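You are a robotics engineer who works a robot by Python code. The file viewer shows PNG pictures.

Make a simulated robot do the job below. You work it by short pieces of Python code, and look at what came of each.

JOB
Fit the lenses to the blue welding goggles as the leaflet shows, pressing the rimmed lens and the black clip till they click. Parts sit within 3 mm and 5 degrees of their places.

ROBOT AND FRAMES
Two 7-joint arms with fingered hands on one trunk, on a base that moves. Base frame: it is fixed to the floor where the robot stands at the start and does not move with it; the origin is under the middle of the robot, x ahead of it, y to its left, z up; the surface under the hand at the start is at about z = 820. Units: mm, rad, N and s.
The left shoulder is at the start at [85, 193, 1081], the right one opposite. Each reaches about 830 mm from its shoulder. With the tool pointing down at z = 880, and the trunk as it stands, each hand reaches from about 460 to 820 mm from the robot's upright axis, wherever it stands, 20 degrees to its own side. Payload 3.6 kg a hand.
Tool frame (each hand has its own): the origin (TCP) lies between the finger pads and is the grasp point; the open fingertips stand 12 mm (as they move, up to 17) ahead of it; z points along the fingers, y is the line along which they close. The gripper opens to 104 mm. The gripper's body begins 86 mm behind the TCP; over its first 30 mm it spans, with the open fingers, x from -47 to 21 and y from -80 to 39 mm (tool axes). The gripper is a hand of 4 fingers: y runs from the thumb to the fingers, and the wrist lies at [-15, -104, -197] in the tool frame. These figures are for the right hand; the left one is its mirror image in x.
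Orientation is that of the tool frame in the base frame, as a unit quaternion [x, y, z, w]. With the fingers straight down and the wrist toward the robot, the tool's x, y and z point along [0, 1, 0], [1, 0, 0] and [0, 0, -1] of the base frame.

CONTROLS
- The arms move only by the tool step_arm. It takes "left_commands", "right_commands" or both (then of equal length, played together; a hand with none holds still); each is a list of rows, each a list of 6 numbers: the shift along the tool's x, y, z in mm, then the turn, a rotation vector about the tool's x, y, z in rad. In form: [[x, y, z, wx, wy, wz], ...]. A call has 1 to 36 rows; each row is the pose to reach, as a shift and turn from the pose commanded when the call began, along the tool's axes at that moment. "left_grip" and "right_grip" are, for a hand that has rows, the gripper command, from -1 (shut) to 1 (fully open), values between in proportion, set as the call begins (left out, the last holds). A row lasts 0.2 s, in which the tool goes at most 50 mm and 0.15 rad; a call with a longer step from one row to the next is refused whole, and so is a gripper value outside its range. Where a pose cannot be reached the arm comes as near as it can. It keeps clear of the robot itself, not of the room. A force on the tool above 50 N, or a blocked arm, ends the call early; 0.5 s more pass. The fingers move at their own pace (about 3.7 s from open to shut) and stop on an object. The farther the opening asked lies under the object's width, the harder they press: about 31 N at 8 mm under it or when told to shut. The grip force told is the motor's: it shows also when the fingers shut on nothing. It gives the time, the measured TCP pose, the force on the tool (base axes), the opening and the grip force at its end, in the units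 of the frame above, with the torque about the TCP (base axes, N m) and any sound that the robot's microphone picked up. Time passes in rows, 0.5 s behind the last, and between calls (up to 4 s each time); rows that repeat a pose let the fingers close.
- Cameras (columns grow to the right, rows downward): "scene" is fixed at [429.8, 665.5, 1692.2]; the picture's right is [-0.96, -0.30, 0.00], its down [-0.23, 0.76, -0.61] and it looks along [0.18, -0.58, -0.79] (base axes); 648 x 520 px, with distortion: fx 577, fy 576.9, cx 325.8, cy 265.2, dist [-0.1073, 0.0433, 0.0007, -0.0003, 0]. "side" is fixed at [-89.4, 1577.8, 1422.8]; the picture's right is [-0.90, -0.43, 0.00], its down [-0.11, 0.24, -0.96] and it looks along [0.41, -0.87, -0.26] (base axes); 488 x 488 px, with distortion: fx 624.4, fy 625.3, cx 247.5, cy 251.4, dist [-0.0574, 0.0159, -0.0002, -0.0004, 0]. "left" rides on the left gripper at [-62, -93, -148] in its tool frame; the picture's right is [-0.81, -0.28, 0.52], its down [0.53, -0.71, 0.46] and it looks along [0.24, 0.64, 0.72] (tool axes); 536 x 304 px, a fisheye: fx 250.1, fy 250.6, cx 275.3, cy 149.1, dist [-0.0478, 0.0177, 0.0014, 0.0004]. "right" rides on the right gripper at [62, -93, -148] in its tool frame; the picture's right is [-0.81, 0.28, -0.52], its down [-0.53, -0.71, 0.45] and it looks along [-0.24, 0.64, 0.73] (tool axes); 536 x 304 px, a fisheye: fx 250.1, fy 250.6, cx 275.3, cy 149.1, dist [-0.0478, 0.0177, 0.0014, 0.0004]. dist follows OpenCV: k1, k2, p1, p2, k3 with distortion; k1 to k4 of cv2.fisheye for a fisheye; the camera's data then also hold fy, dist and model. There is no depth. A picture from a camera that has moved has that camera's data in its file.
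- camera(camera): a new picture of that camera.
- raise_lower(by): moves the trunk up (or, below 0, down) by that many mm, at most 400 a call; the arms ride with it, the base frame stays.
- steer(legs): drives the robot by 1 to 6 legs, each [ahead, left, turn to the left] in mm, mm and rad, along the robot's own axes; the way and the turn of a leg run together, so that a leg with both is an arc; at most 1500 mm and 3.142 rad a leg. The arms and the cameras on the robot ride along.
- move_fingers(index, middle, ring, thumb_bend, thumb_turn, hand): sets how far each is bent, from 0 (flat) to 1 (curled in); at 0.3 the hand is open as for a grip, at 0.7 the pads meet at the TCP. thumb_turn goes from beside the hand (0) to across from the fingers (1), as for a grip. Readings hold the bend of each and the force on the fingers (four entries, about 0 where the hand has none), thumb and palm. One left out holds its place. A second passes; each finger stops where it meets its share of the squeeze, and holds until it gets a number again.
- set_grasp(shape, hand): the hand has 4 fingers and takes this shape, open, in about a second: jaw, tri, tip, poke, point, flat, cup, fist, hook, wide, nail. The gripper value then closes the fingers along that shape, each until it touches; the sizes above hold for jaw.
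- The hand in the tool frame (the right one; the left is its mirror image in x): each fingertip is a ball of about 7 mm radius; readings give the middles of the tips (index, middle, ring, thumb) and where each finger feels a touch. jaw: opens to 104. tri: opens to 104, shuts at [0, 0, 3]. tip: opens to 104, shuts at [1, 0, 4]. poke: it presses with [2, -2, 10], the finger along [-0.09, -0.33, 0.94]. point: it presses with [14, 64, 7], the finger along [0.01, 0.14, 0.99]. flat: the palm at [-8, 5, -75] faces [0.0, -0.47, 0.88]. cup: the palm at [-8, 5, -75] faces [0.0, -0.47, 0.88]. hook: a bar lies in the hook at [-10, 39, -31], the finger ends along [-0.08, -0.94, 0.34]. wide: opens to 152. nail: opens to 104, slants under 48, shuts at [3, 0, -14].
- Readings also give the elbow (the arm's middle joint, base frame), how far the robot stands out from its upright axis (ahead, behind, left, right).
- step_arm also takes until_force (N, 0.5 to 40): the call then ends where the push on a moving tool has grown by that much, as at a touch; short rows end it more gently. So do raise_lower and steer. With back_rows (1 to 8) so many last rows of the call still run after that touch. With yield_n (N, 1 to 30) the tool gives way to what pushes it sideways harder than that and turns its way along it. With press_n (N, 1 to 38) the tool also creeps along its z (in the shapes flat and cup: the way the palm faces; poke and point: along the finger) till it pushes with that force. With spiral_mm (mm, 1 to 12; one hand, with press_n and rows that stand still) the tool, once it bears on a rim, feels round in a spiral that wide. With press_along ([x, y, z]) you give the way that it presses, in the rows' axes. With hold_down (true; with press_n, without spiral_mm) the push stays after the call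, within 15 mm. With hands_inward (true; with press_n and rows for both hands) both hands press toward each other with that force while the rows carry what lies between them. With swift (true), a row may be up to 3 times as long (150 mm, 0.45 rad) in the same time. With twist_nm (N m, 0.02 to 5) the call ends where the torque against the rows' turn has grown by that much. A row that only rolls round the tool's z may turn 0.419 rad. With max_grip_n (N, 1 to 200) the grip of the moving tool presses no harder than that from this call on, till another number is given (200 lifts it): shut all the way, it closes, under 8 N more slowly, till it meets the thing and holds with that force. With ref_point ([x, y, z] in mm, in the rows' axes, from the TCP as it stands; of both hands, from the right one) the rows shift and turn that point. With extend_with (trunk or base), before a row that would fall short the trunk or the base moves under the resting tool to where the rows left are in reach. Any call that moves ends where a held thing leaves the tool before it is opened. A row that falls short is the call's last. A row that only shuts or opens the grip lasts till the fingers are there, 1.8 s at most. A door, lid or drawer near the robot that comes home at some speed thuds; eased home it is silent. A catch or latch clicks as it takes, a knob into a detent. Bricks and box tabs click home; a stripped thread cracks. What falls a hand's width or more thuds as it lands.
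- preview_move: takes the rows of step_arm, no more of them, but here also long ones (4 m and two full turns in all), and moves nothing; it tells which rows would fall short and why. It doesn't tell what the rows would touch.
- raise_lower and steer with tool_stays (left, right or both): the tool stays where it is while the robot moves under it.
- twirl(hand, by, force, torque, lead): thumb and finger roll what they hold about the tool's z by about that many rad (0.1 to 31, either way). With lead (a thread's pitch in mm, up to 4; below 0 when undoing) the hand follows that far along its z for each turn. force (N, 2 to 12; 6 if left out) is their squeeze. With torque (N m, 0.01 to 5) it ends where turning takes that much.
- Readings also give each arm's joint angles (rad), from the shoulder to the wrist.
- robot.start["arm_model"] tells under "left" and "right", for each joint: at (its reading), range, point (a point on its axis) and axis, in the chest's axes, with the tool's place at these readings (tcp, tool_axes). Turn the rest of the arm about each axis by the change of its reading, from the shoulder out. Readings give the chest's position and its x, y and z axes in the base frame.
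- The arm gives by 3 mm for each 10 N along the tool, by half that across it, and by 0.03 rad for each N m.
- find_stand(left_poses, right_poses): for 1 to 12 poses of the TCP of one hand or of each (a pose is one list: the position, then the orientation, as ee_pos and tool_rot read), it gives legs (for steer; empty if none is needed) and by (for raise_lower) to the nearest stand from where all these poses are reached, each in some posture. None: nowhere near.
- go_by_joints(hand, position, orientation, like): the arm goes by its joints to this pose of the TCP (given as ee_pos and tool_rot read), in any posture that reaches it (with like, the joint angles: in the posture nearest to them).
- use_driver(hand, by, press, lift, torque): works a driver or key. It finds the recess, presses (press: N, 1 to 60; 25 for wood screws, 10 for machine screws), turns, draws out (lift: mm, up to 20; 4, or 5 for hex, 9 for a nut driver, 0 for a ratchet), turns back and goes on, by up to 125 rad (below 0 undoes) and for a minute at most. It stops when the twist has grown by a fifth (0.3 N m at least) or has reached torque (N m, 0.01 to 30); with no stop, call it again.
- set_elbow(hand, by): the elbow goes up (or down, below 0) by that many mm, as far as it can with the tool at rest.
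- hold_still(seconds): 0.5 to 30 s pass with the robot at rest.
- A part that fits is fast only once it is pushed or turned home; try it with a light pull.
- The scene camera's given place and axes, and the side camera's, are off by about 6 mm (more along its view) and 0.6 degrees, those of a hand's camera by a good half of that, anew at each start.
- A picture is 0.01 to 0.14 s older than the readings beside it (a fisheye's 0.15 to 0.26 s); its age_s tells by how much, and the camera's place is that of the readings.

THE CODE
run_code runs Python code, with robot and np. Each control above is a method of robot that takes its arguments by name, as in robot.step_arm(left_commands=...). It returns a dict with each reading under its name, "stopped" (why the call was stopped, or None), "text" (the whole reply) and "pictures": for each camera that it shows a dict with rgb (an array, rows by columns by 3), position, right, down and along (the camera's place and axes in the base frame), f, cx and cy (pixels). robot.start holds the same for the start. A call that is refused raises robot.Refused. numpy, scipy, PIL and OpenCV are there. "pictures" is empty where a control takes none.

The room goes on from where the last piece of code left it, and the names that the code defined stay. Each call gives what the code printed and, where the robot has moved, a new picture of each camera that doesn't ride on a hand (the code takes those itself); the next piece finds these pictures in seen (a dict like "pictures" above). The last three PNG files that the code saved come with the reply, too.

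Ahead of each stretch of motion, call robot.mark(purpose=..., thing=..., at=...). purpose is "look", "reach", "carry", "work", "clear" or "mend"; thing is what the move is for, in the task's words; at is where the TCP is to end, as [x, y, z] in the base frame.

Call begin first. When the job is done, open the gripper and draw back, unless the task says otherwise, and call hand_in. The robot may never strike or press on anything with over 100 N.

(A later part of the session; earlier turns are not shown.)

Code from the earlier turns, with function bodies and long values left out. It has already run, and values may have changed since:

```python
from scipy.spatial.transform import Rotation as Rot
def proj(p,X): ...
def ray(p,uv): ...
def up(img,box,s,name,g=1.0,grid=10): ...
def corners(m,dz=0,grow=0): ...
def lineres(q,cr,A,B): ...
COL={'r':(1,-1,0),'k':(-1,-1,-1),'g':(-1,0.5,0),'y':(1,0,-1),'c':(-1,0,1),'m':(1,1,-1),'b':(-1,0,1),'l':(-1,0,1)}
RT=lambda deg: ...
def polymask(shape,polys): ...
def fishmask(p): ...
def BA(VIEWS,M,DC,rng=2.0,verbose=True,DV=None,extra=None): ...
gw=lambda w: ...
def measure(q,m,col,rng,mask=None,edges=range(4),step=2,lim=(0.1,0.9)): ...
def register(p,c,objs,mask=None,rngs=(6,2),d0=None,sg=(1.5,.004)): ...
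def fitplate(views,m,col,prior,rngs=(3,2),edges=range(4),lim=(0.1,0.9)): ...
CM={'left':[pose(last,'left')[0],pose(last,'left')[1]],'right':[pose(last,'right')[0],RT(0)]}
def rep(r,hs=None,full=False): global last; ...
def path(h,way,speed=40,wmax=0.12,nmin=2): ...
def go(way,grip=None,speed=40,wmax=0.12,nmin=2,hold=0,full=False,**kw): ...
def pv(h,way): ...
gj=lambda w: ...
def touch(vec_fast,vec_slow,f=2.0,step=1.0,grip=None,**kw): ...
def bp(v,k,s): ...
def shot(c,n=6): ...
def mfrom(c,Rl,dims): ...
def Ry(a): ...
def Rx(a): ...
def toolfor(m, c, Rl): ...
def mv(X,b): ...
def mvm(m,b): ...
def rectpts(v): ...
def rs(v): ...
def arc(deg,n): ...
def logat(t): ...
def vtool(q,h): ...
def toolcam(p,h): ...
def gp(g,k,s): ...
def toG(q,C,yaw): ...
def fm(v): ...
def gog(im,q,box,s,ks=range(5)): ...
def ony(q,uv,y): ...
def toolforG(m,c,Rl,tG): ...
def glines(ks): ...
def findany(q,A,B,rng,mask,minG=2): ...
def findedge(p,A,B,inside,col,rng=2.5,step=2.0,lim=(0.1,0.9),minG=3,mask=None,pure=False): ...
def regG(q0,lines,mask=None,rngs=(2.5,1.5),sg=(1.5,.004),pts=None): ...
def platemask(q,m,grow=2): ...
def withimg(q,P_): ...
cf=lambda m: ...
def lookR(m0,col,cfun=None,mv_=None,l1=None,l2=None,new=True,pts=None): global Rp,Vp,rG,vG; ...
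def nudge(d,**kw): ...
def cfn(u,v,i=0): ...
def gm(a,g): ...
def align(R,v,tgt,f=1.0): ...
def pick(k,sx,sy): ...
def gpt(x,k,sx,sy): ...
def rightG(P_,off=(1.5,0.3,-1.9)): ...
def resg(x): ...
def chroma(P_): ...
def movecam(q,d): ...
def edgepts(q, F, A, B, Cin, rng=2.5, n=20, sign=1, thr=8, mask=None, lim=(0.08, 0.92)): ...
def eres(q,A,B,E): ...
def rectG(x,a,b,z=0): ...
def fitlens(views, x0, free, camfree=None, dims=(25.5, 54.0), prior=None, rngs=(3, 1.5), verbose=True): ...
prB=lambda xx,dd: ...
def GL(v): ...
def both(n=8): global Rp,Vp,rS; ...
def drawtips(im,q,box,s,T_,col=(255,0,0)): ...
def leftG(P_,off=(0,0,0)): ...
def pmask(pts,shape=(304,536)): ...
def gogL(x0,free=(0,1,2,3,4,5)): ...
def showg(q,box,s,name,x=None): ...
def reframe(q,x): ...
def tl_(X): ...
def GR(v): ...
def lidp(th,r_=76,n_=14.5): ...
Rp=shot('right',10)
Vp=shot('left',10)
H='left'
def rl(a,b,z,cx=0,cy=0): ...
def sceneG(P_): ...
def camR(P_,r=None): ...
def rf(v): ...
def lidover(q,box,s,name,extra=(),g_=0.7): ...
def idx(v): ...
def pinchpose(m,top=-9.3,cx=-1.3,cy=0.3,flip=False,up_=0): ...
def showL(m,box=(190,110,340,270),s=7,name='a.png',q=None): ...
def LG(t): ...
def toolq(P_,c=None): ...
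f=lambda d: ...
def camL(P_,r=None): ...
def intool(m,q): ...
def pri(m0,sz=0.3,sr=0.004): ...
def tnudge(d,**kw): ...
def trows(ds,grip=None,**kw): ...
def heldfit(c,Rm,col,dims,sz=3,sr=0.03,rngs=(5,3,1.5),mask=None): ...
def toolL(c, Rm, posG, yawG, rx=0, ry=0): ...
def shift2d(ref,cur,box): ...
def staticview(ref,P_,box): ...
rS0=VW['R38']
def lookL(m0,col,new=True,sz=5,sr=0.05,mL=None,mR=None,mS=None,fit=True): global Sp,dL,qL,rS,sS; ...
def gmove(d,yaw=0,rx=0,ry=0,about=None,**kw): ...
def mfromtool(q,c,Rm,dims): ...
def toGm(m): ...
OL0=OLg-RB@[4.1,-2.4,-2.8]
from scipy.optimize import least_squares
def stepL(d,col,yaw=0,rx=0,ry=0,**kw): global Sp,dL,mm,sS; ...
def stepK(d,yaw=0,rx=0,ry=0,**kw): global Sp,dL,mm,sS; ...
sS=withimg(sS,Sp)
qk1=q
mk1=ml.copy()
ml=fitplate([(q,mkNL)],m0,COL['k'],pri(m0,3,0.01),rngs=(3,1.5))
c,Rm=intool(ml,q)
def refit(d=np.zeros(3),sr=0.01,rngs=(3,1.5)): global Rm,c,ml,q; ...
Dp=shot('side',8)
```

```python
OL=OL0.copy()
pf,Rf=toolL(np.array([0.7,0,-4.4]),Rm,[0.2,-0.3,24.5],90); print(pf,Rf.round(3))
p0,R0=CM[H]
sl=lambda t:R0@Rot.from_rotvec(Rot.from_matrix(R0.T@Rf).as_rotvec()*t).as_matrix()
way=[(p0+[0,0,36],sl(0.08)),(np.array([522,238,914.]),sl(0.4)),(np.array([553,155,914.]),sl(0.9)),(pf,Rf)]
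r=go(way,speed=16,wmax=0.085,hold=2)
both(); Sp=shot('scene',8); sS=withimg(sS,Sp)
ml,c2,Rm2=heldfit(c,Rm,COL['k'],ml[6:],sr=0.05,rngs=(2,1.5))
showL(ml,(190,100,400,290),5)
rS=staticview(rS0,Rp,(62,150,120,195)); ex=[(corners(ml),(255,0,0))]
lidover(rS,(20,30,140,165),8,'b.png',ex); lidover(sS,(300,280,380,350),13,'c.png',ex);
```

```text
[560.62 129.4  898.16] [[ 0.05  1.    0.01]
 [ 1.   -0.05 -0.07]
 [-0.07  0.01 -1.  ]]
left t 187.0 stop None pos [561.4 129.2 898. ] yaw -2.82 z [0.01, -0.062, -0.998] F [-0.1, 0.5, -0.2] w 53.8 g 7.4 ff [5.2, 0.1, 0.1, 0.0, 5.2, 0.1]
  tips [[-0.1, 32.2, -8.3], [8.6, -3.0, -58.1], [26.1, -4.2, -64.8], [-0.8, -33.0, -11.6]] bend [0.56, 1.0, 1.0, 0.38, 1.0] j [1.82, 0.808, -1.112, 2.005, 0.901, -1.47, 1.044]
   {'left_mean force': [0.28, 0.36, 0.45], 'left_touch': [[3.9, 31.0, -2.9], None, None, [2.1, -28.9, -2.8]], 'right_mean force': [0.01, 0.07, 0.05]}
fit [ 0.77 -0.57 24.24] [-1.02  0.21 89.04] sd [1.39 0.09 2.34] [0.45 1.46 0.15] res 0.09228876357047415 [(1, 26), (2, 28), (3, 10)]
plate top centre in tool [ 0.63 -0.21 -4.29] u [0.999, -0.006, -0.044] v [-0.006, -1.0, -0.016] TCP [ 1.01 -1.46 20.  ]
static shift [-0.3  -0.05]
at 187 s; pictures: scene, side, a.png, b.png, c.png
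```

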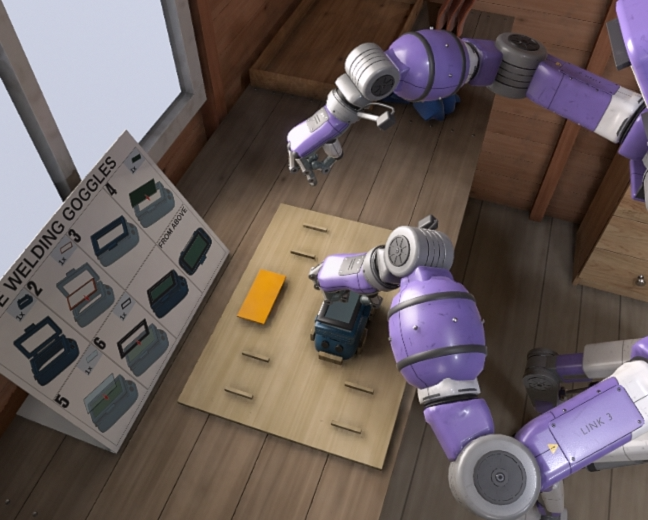

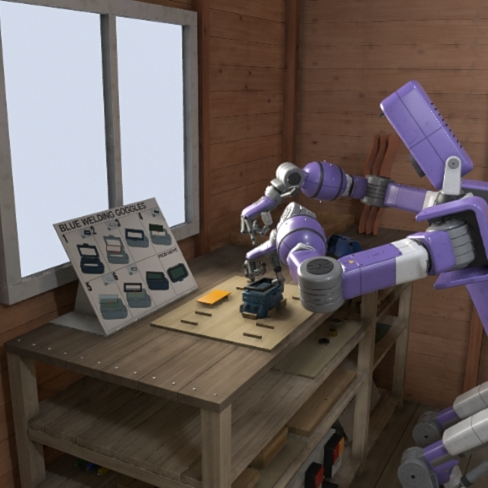

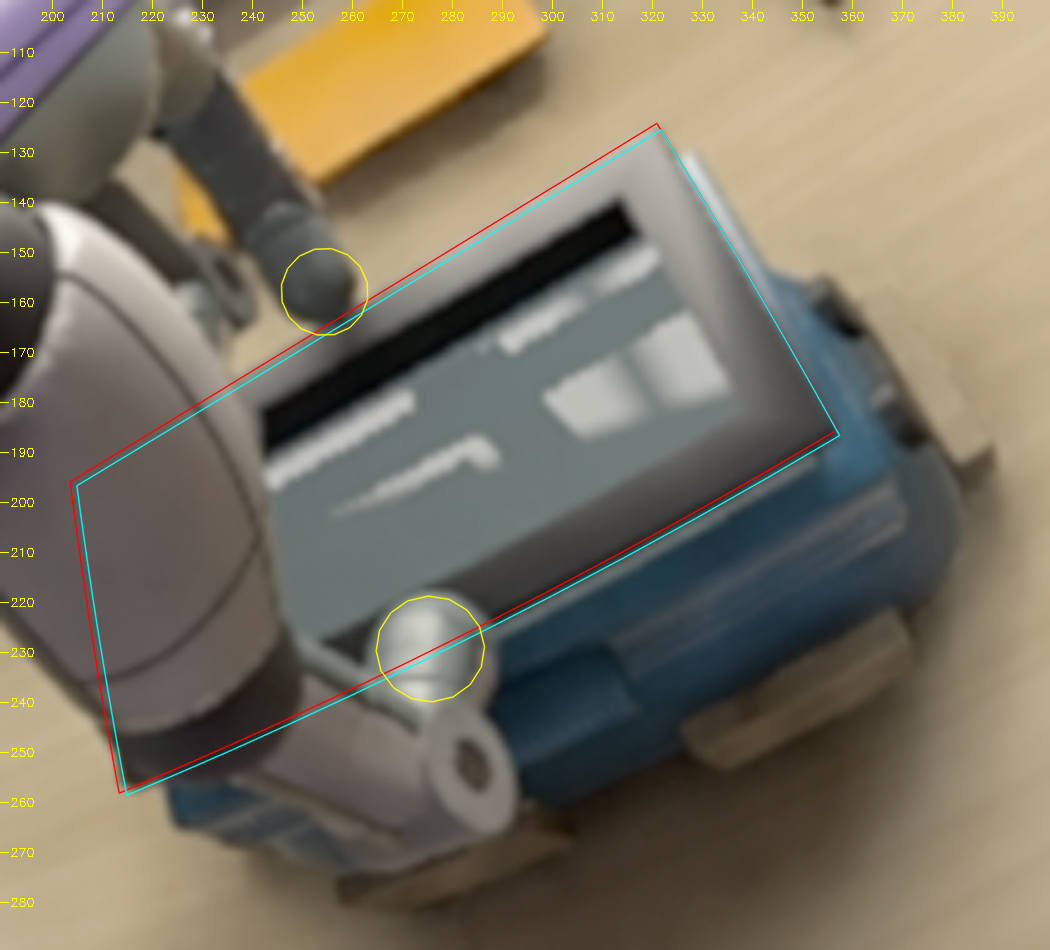

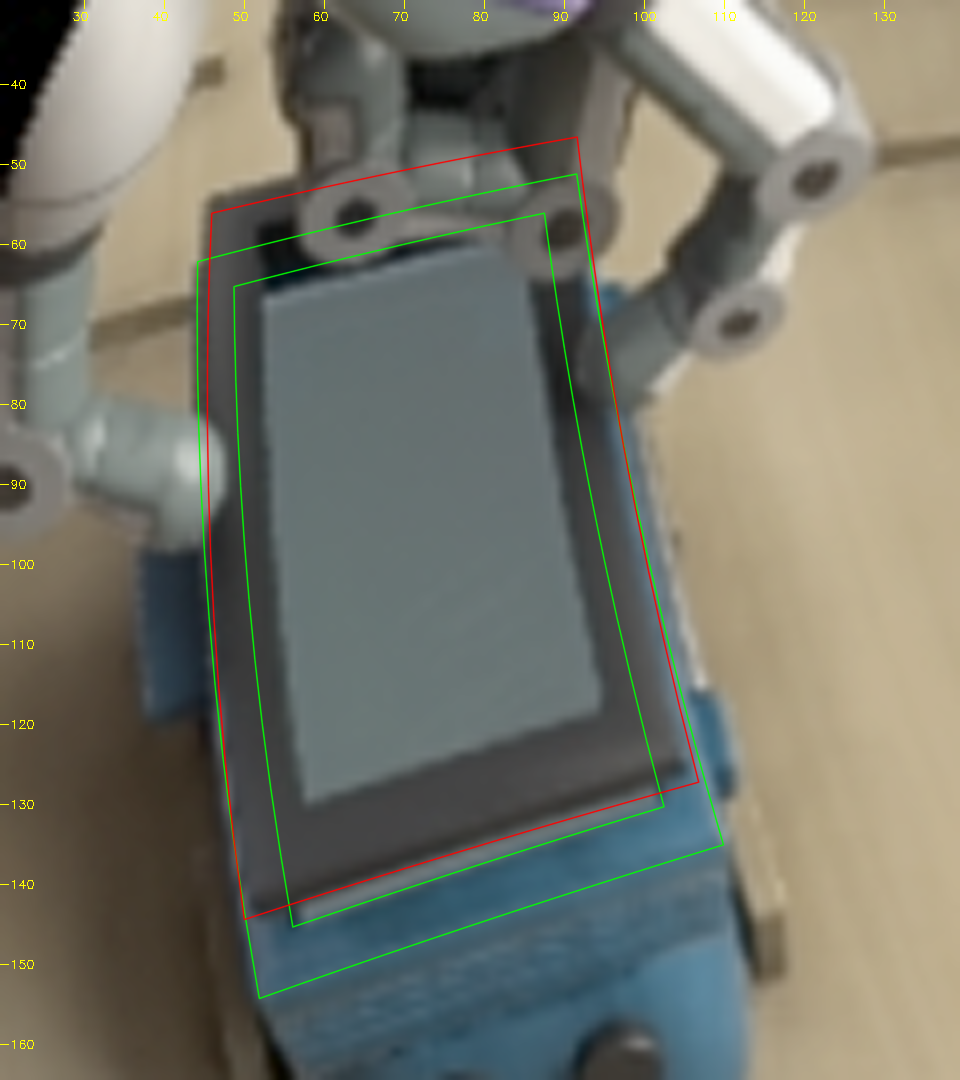

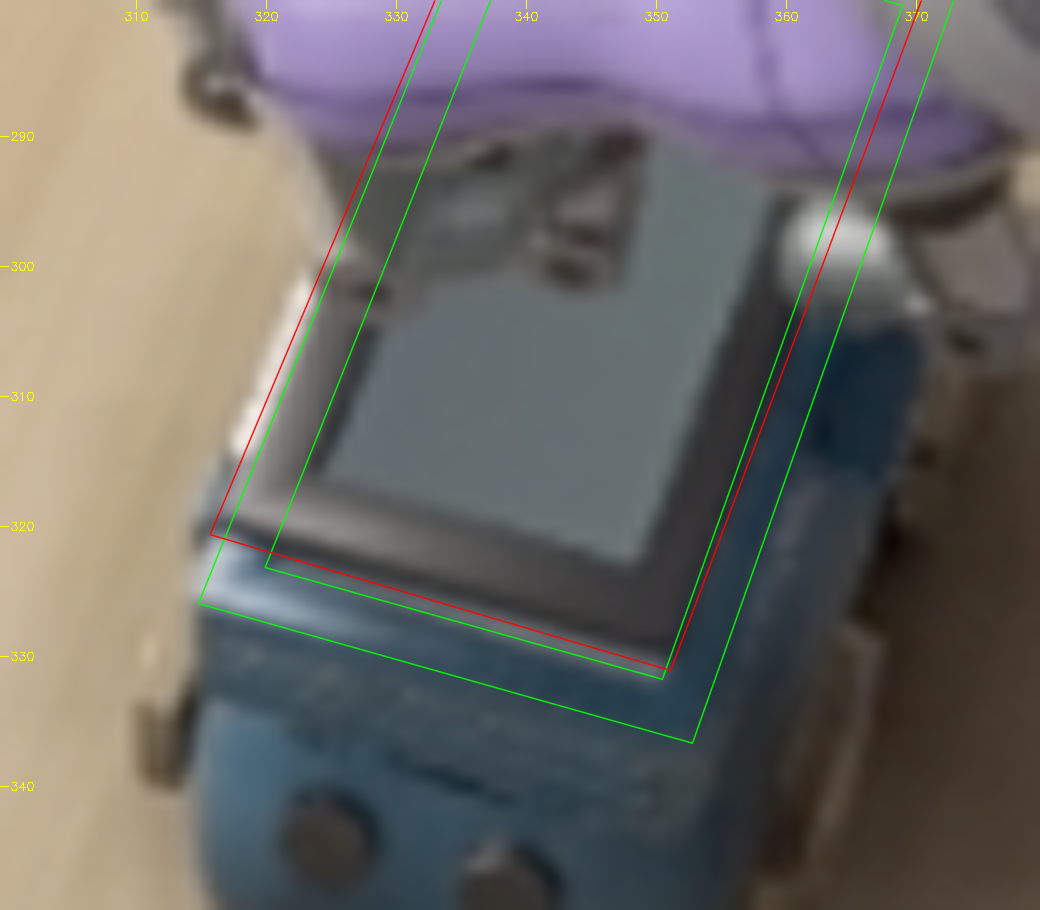

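```python
from scipy.ndimage import map_coordinates
def lum(q): return ((q['rgbf']/255.)**2.2).mean(2) if LIN else (q['rgbf']/255.).mean(2)
LIN=False
def kseg(m,s,D):
    # s=(ring,side,level,t0,t1): ring 'i'/'o'; side '+x','-x','+y','-y' in lid axes
    a,b=(D[1]/2,D[0]/2) if s[0]=='i' else (D[3]/2,D[2]/2)
    z={'t':0,'f':-D[4],'b':-D[5]}[s[2]]; sg=1 if s[1][0]=='+' else -1
    if s[1][1]=='x': P=np.array([[sg*a,s[3],z],[sg*a,s[4],z]]); n=np.array([sg,0,0.])
    else: P=np.array([[s[3],sg*b,z],[s[4],sg*b,z]]); n=np.array([0,sg,0.])
    if s[0]=='i': n=-n
    R=Rot.from_rotvec(m[3:6]).as_matrix(); return m[:3]+P@R.T,R@n
def kmeas(q,m,s,D,rng):
    P,n=kseg(m,s,D); I=lum(q); e=proj(q,P); N=max(4,int(np.linalg.norm(e[1]-e[0])/1.5)); out=[]
    for t in np.linspace(0,1,N):
        X=P[0]+t*(P[1]-P[0]); u=proj(q,X)[0]; d=proj(q,X+(P[1]-P[0])*.01)[0]-u; d/=np.linalg.norm(d); nn=np.array([-d[1],d[0]])
        if nn@(proj(q,X+n)[0]-u)<0: nn=-nn
        k=np.arange(-rng-1,rng+1.01,.1); pts=u+k[:,None]*nn
        v=np.mean([map_coordinates(I,(pts+j*d).T[::-1],order=3) for j in(-.7,0,.7)],0); g=(v[10:]-v[:-10])*(s[5] if len(s)>5 else 1); kk=k[5:-5]
        i=np.argmax(g)
        if 0<i<len(g)-1 and g[i]>0.008: out.append(u+kk[i]*nn)
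    return np.array(out)
def kfit(obs,m,D,sD=(1,1,1,1,.3,1),rngs=(2.5,1.2),sm=(5,5,5,.05,.05,.05)):
    m=np.array(m,float); D0=np.array(D,float); D=D0.copy(); m0=m.copy()
    for rng in rngs:
        ms=[(q,s,kmeas(q,m,s,D,rng)) for q,s in obs]; ms=[(q,s,ray(q,u)) for q,s,u in ms if len(u)>2]
        def parts(v):
            o=[]
            for q,s,rr in ms:
                P,_=kseg(v[:6],s,v[6:]); n=np.cross(P[0]-q['position'],P[1]-q['position']); o.append(rr@n/np.linalg.norm(n)*q['f'])
            return o
        f=lambda v:np.r_[np.concatenate([p/.2/np.sqrt(max(1,len(p)/4)) for p in parts(v)]),(v[6:]-D0)/np.array(sD),(v[:6]-m0)/np.array(sm)]
        R_=least_squares(f,np.r_[m,D],loss='soft_l1',x_scale=[1,1,1,.01,.01,.01]+[1]*6); m,D=R_.x[:6],R_.x[6:]
    sd=np.sqrt(np.diag(np.linalg.inv(R_.jac.T@R_.jac)))
    print('clip',m[:3],np.degrees(m[3:]),'D',D,'sd',sd[:3],np.degrees(sd[3:6])); print([(s[:3],len(p),round(float(np.median(p)),2)) for (q,s,_),p in zip(ms,parts(R_.x))])
    return m,D
def kshow(m,D):
    R=Rot.from_rotvec(m[3:6]).as_matrix(); rc=lambda a,b,z:m[:3]+np.array([[a,b,z],[-a,b,z],[-a,-b,z],[a,-b,z]])@R.T
    ex=[(rc(D[3]/2,D[2]/2,0),(255,0,0)),(rc(D[1]/2,D[0]/2,0),(255,255,0))]
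    lidover(qL,(225,110,385,270),7,'a.png',ex); lidover(rS,(20,30,140,165),8,'b.png',ex); lidover(sS,(300,280,380,350),13,'c.png',ex)
def kobs():
    return [(rS,s) for s in [('i','-x','t',-45,-5),('i','-y','t',-17,17),('i','+x','b',-40,10),('i','+y','b',-17,-5),('o','-y','f',-25,25),('o','+y','t',-27,-18),('o','+x','t',-55,-15),('o','-x','t',-55,-25)]]+[(sS,s) for s in [('i','+y','t',-15,17),('i','-x','t',-5,45),('i','+x','b',22,42),('o','+y','f',-25,22)]]
D0=[98,41.5,117,59,1.8,6.3]
km,kD=kfit(kobs(),[0,0.5,27,-0.015,0,-0.01],D0); kshow(km,kD)
```

```text
clip [ 0.65  0.76 25.61] [ 1.44 -0.51  0.63] D [ 94.75  41.46 117.27  61.84   2.     4.88] sd [0.08 0.39 0.68] [0.66 0.54 0.16]
[(('i', '-x', 't'), 22, -0.29), (('i', '-y', 't'), 21, 0.01), (('i', '+x', 'b'), 25, -0.56), (('i', '+y', 'b'), 3, -0.12), (('o', '-y', 'f'), 32, -0.04), (('o', '+y', 't'), 4, 0.05), (('o', '+x', 't'), 21, 0.69), (('o', '-x', 't'), 17, 0.4), (('i', '+y', 't'), 13, 0.08), (('i', '-x', 't'), 16, -0.1), (('i', '+x', 'b'), 6, 0.03), (('o', '+y', 'f'), 19, -0.06)]
at 187 s; pictures: a.png, b.png, c.png
```

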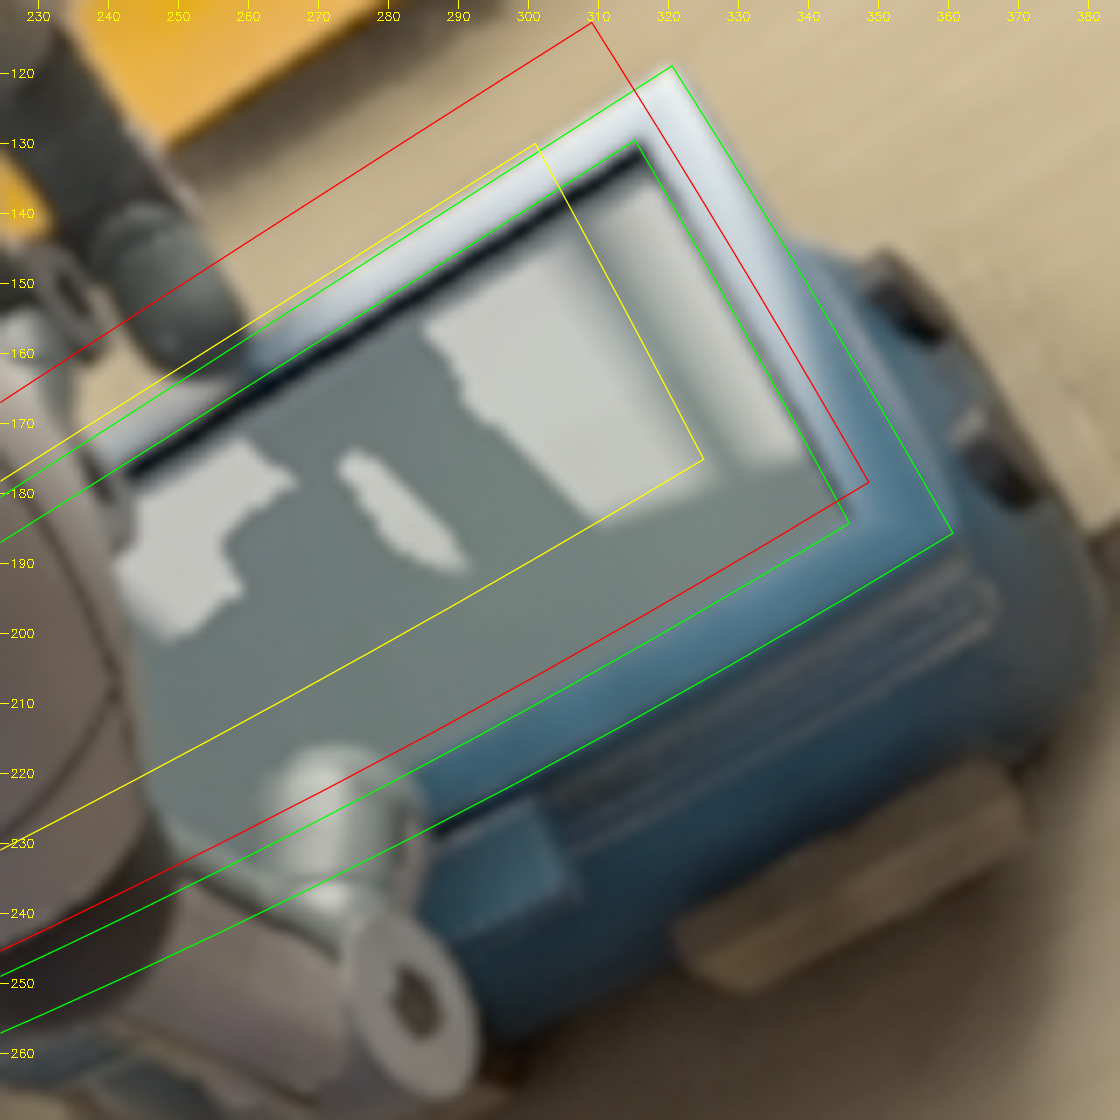

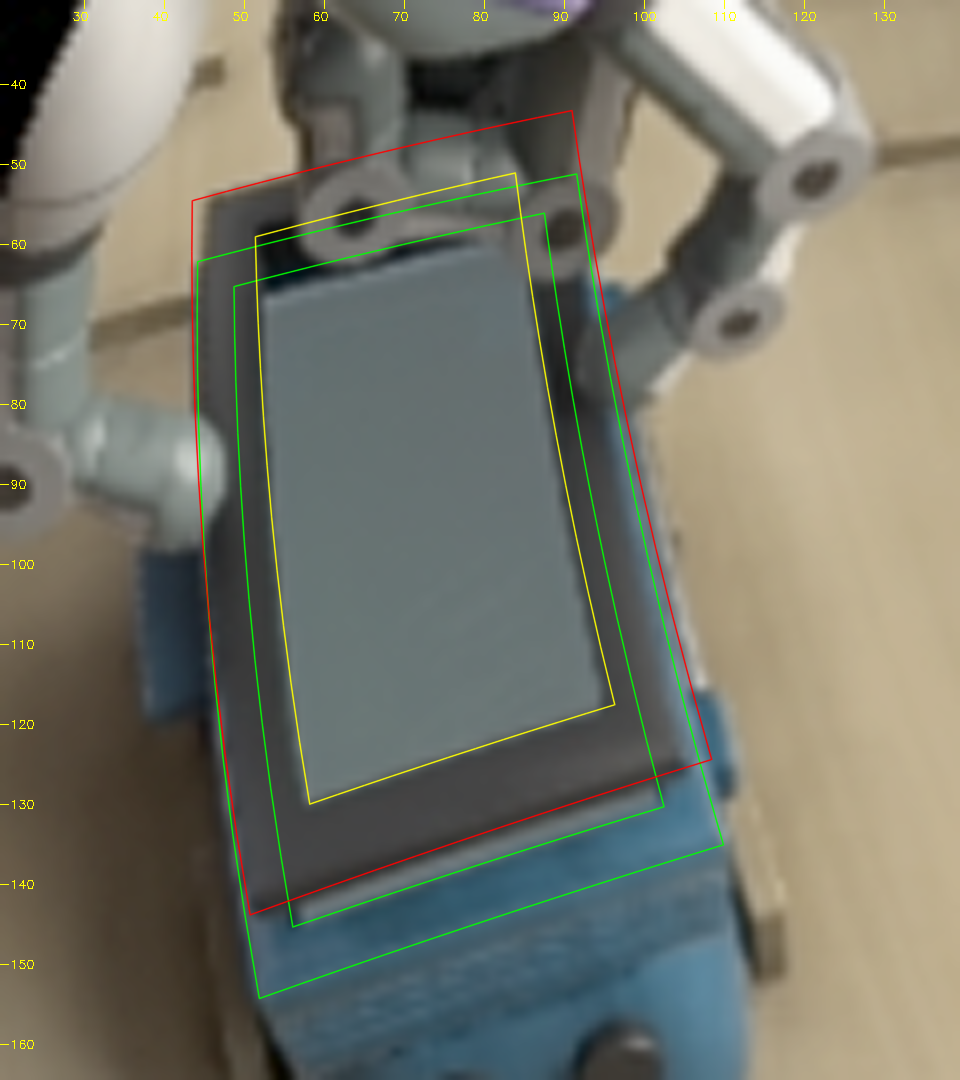

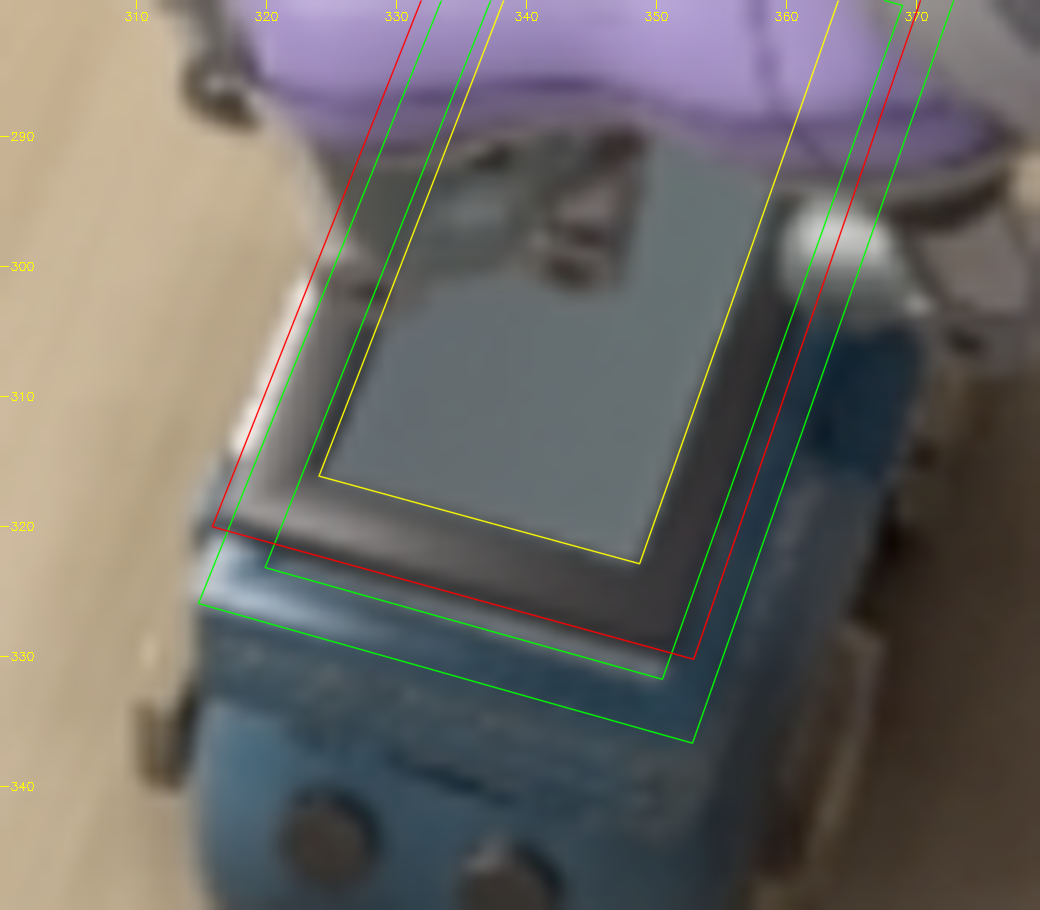

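```python
mq=np.r_[mk1[:3],0,0,mk1[5]-np.pi/2]
ob=[(qk1,s) for s in [('o','+x','t',-55,25),('o','-x','f',-55,0),('o','-y','f',-26,26),('i','-x','t',-45,5),('i','-y','t',-17,12),('i','+x','b',-46,-36),('i','+x','t',-46,-34,-1)]]
for LIN in (False,True):
    m_,D_=kfit(ob,mq,[98,41.5,118.9,60,1.8,6.3],sD=(3,3,.01,.01,.01,2),sm=(5,5,5,.01,.01,.05))
LIN=False
pts=[(rS,(57.4,130.3),('i',-1,-1,0)),(rS,(51.6,57.8),('i',-1,1,0)),(rS,(52.4,66.8),('i',-1,1,2)),(rS,(45.7,54.2),('o',-1,1,0)),(rS,(50.3,143.9),('o',-1,-1,1)),(rS,(105.6,125.8),('o',1,-1,1)),(sS,(323.4,315.8),('i',1,1,0)),(sS,(348.8,323.0),('i',-1,1,0)),(sS,(316.3,320.2),('o',1,1,1)),(sS,(351.2,330.3),('o',-1,1,1))]
def f(v):
    R=Rot.from_rotvec(v[3:6]).as_matrix(); D=v[6:]; o=[]
    for q,uv,(rg,a,b,l) in pts:
        P=np.array([a*(D[1] if rg=='i' else D[3])/2,b*(D[0] if rg=='i' else D[2])/2,[0,-D[4],-D[5]][l]]); o+=list((proj(q,v[:3]+R@P)[0]-uv)/.4)
    return np.r_[o,(D-D0)/np.array([2,2,2,2,.3,2])]
R_=least_squares(f,np.r_[0,0,26,0,0,0,D0]); print(R_.x[:3],np.degrees(R_.x[3:6]),R_.x[6:],R_.fun.round(1))
```

```text
clip [-56.21 137.83 -33.44] [  3.44   2.44 -92.26] D [ 99.8   42.51 118.9   60.     1.8    7.  ] sd [0.08 1.42 2.72] [1.42 1.13 0.24]
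[(('o', '+x', 't'), 61, -0.29), (('o', '-x', 'f'), 51, -0.12), (('o', '-y', 'f'), 38, -0.0), (('i', '-x', 't'), 45, 0.17), (('i', '-y', 't'), 22, 0.01), (('i', '+x', 'b'), 8, 0.01), (('i', '+x', 't'), 10, 0.34)]
clip [-56.45 135.89 -37.72] [  0.13  -0.2  -92.59] D [ 98.26  40.26 118.9   60.     1.8    6.99] sd [0.08 0.48 0.91] [0.51 0.5  0.2 ]
[(('o', '+x', 't'), 61, 0.0), (('o', '-x', 'f'), 50, 0.0), (('o', '-y', 'f'), 39, -0.01), (('i', '-x', 't'), 44, -0.0), (('i', '-y', 't'), 22, 0.01), (('i', '+x', 'b'), 8, 0.02)]
[ 0.31 -0.13 27.23] [-0.06 -0.51 -0.4 ] [ 97.27  41.86 117.77  58.57   1.77  12.51] [-2.   0.2  0.1  1.4  1.4 -1.2 -0.9 -0.2  1.1 -0.7  0.9  0.4  0.5  0.2 -1.1  0.2  0.8 -0.1  0.5  0.  -0.4  0.2  0.4 -0.2 -0.1  3.1]
at 187 s; pictures: none, as the robot has not moved
```

```python
LIN=True
def kobs():
    return [(rS,s) for s in [('i','-x','t',-45,20),('i','-y','t',-17,17),('i','+x','b',-40,15),('o','-y','f',-22,22),('o','+y','t',-27,-18),('i','+y','t',-19,-13,-1),('o','+x','f',-55,-15)]]+[(sS,s) for s in [('i','+y','t',-16,5),('i','-x','t',-5,45),('i','+x','b',22,42),('o','+y','f',-25,22)]]
D0=[97.5,40,118,59.5,1.8,7]
km,kD=kfit(kobs(),[0.3,-0.1,27.2,0,-0.005,-0.007],D0,sD=(.7,.7,.7,.7,.3,.5),rngs=(1.2,1.0))
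qL=movecam(camL(Vp),np.array([0.5,0.8,-1.5,0,0,0])); kshow(km,kD)
```

```text
clip [ 0.49  0.64 25.75] [ 1.31 -1.26 -0.15] D [ 94.48  40.94 118.06  59.03   1.83   6.79] sd [0.09 0.29 0.51] [0.49 0.55 0.15]
[(('i', '-x', 't'), 34, 0.07), (('i', '-y', 't'), 21, -0.07), (('i', '+x', 'b'), 27, -0.09), (('o', '-y', 'f'), 28, 0.01), (('o', '+y', 't'), 4, -0.01), (('o', '+x', 'f'), 22, -0.04), (('i', '+y', 't'), 8, 0.0), (('i', '-x', 't'), 17, -0.18), (('i', '+x', 'b'), 6, 0.08), (('o', '+y', 'f'), 18, 0.0)]
at 187 s; pictures: a.png, b.png, c.png
```

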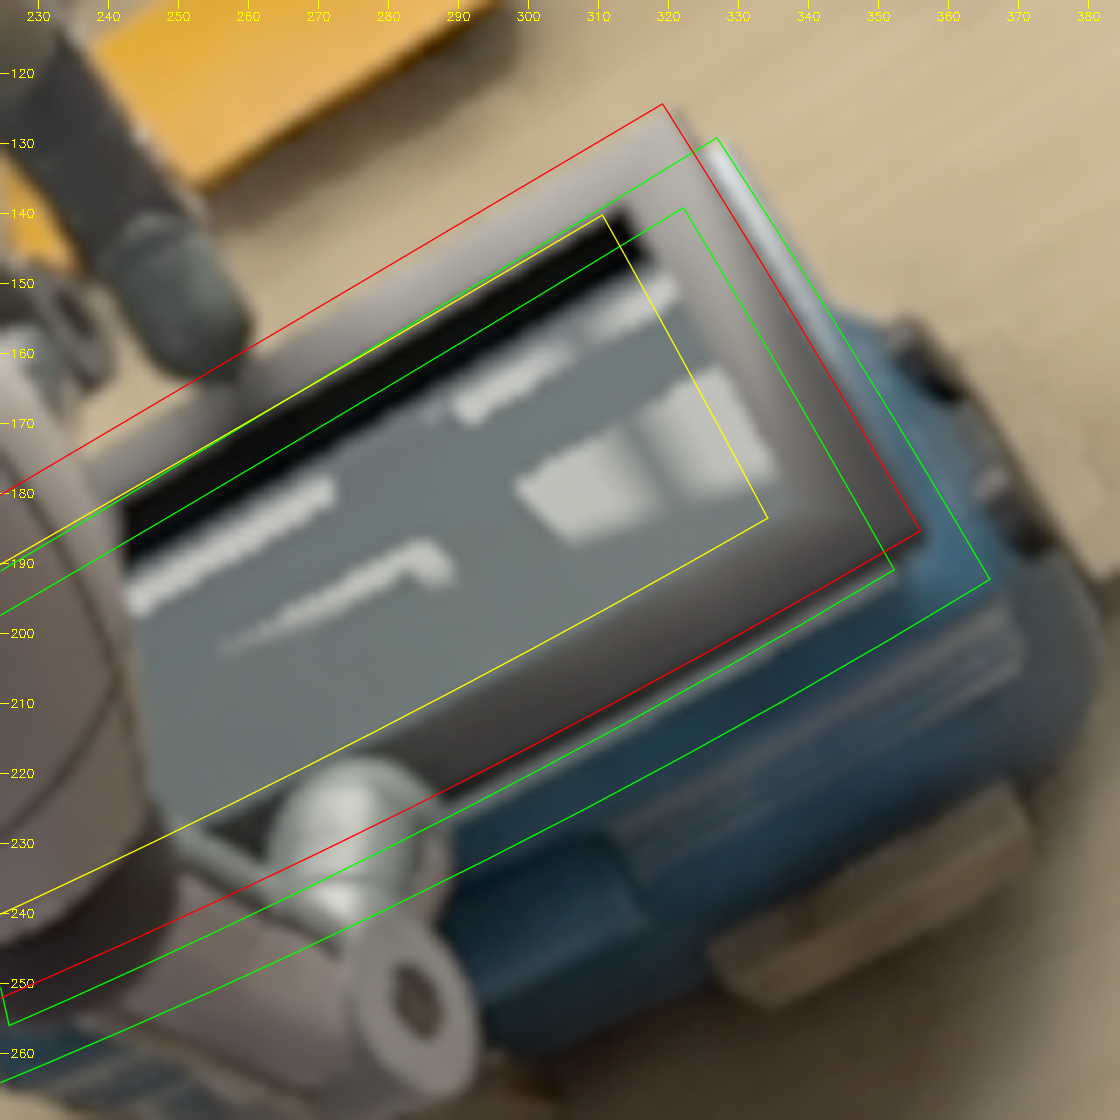

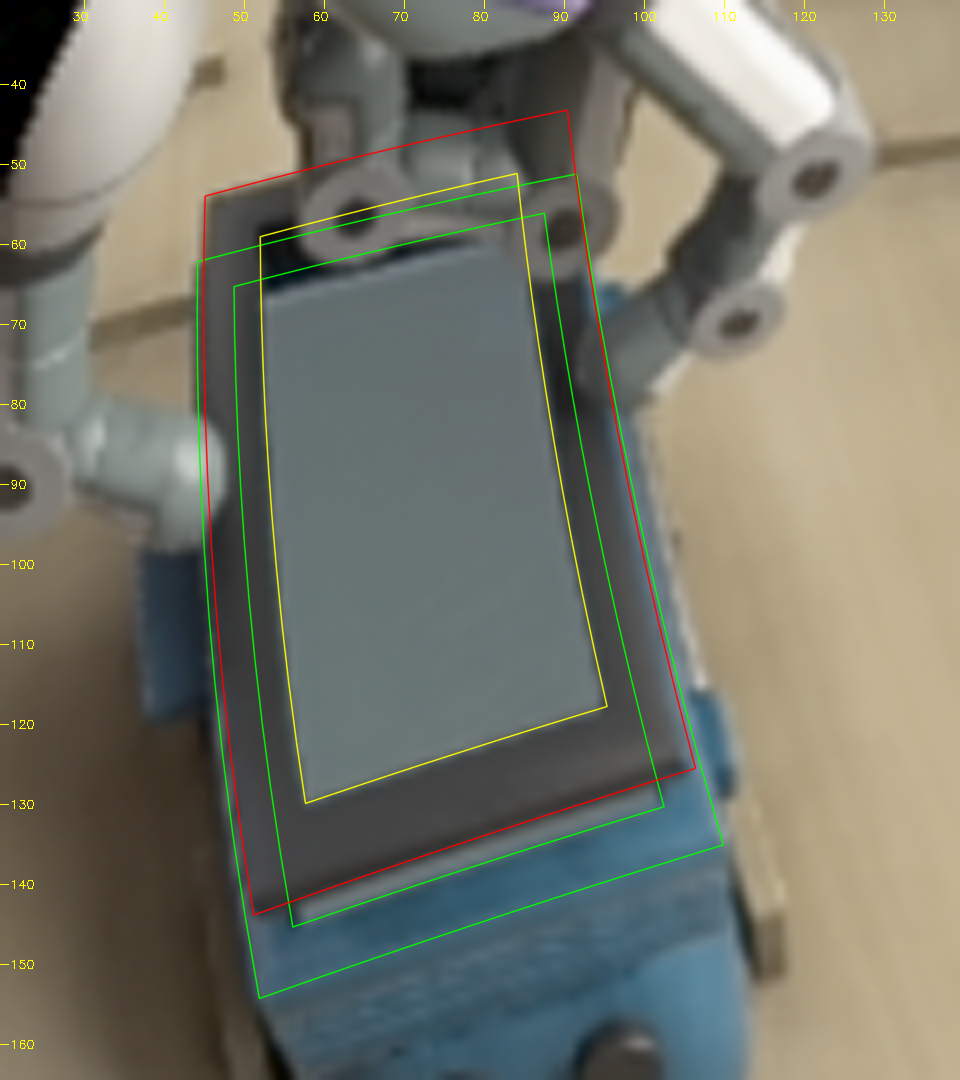

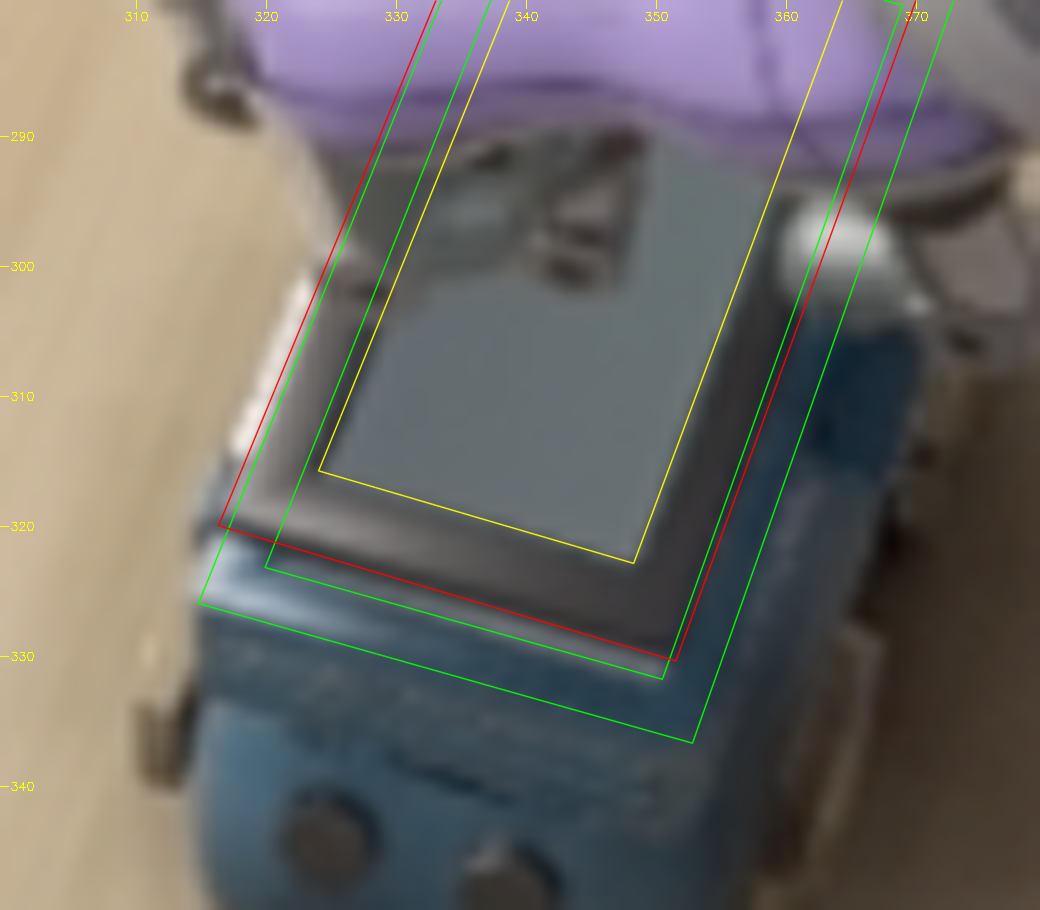

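```python
def klook(d=np.zeros(3),rv=np.zeros(3),sD=(1,.5,.7,.5,.5,.5)):
    global sS,Sp,rS,km,kD,qL
    both(); Sp=shot('scene',8); sS=withimg(sS,Sp); rS=staticview(rS0,Rp,(62,150,120,195))
    km,kD=kfit(kobs(),km+np.r_[d,np.radians(rv)],kD,sD=(.05,)*6,rngs=(1.5,1.0))
    qL=movecam(camL(Vp),np.array([0.5,0.8,-1.5,0,0,0])); kshow(km,kD)
d=np.array([-0.4,-0.4,-5.5])
gmove(d,yaw=0.3,about=np.array([0.6,0,-4.3]),hold=1); klook(d,[0,0,.3])
```

```text
left t 187.9 stop None pos [560.1 128.9 894.9] yaw -2.33 z [0.011, -0.064, -0.998] F [-0.3, -0.2, 1.5] w 53.9 g 7.5 ff [7.0, 0.0, 0.0, 0.0, 6.3, 0.0]
  tips [[-0.1, 32.2, -8.3], [8.6, -3.0, -58.1], [26.1, -4.2, -64.8], [-0.9, -31.7, -12.2]] bend [0.56, 1.0, 1.0, 0.38, 1.0] j [1.81, 0.806, -1.115, 2.009, 0.885, -1.47, 1.058]
   {'left_touch': [[2.9, 31.7, -2.3], None, None, [1.0, -27.9, -4.6]]}
static shift [-0.31 -0.16]
clip [ 0.9   0.73 19.53] [1.34 0.71 0.93] D [ 94.48  41.02 118.07  59.04   1.85   6.79] sd [0.09 0.15 0.17] [0.23 0.59 0.13]
[(('i', '-x', 't'), 34, -0.19), (('i', '-y', 't'), 21, 0.09), (('i', '+x', 'b'), 27, 0.12), (('o', '-y', 'f'), 19, -0.01), (('o', '+y', 't'), 4, -0.0), (('o', '+x', 'f'), 20, 0.11), (('i', '+y', 't'), 8, 0.18), (('i', '-x', 't'), 16, -0.12), (('i', '+x', 'b'), 6, -0.0), (('o', '+y', 'f'), 12, -0.46)]
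at 188 s; pictures: scene, side, a.png, b.png, c.png
```

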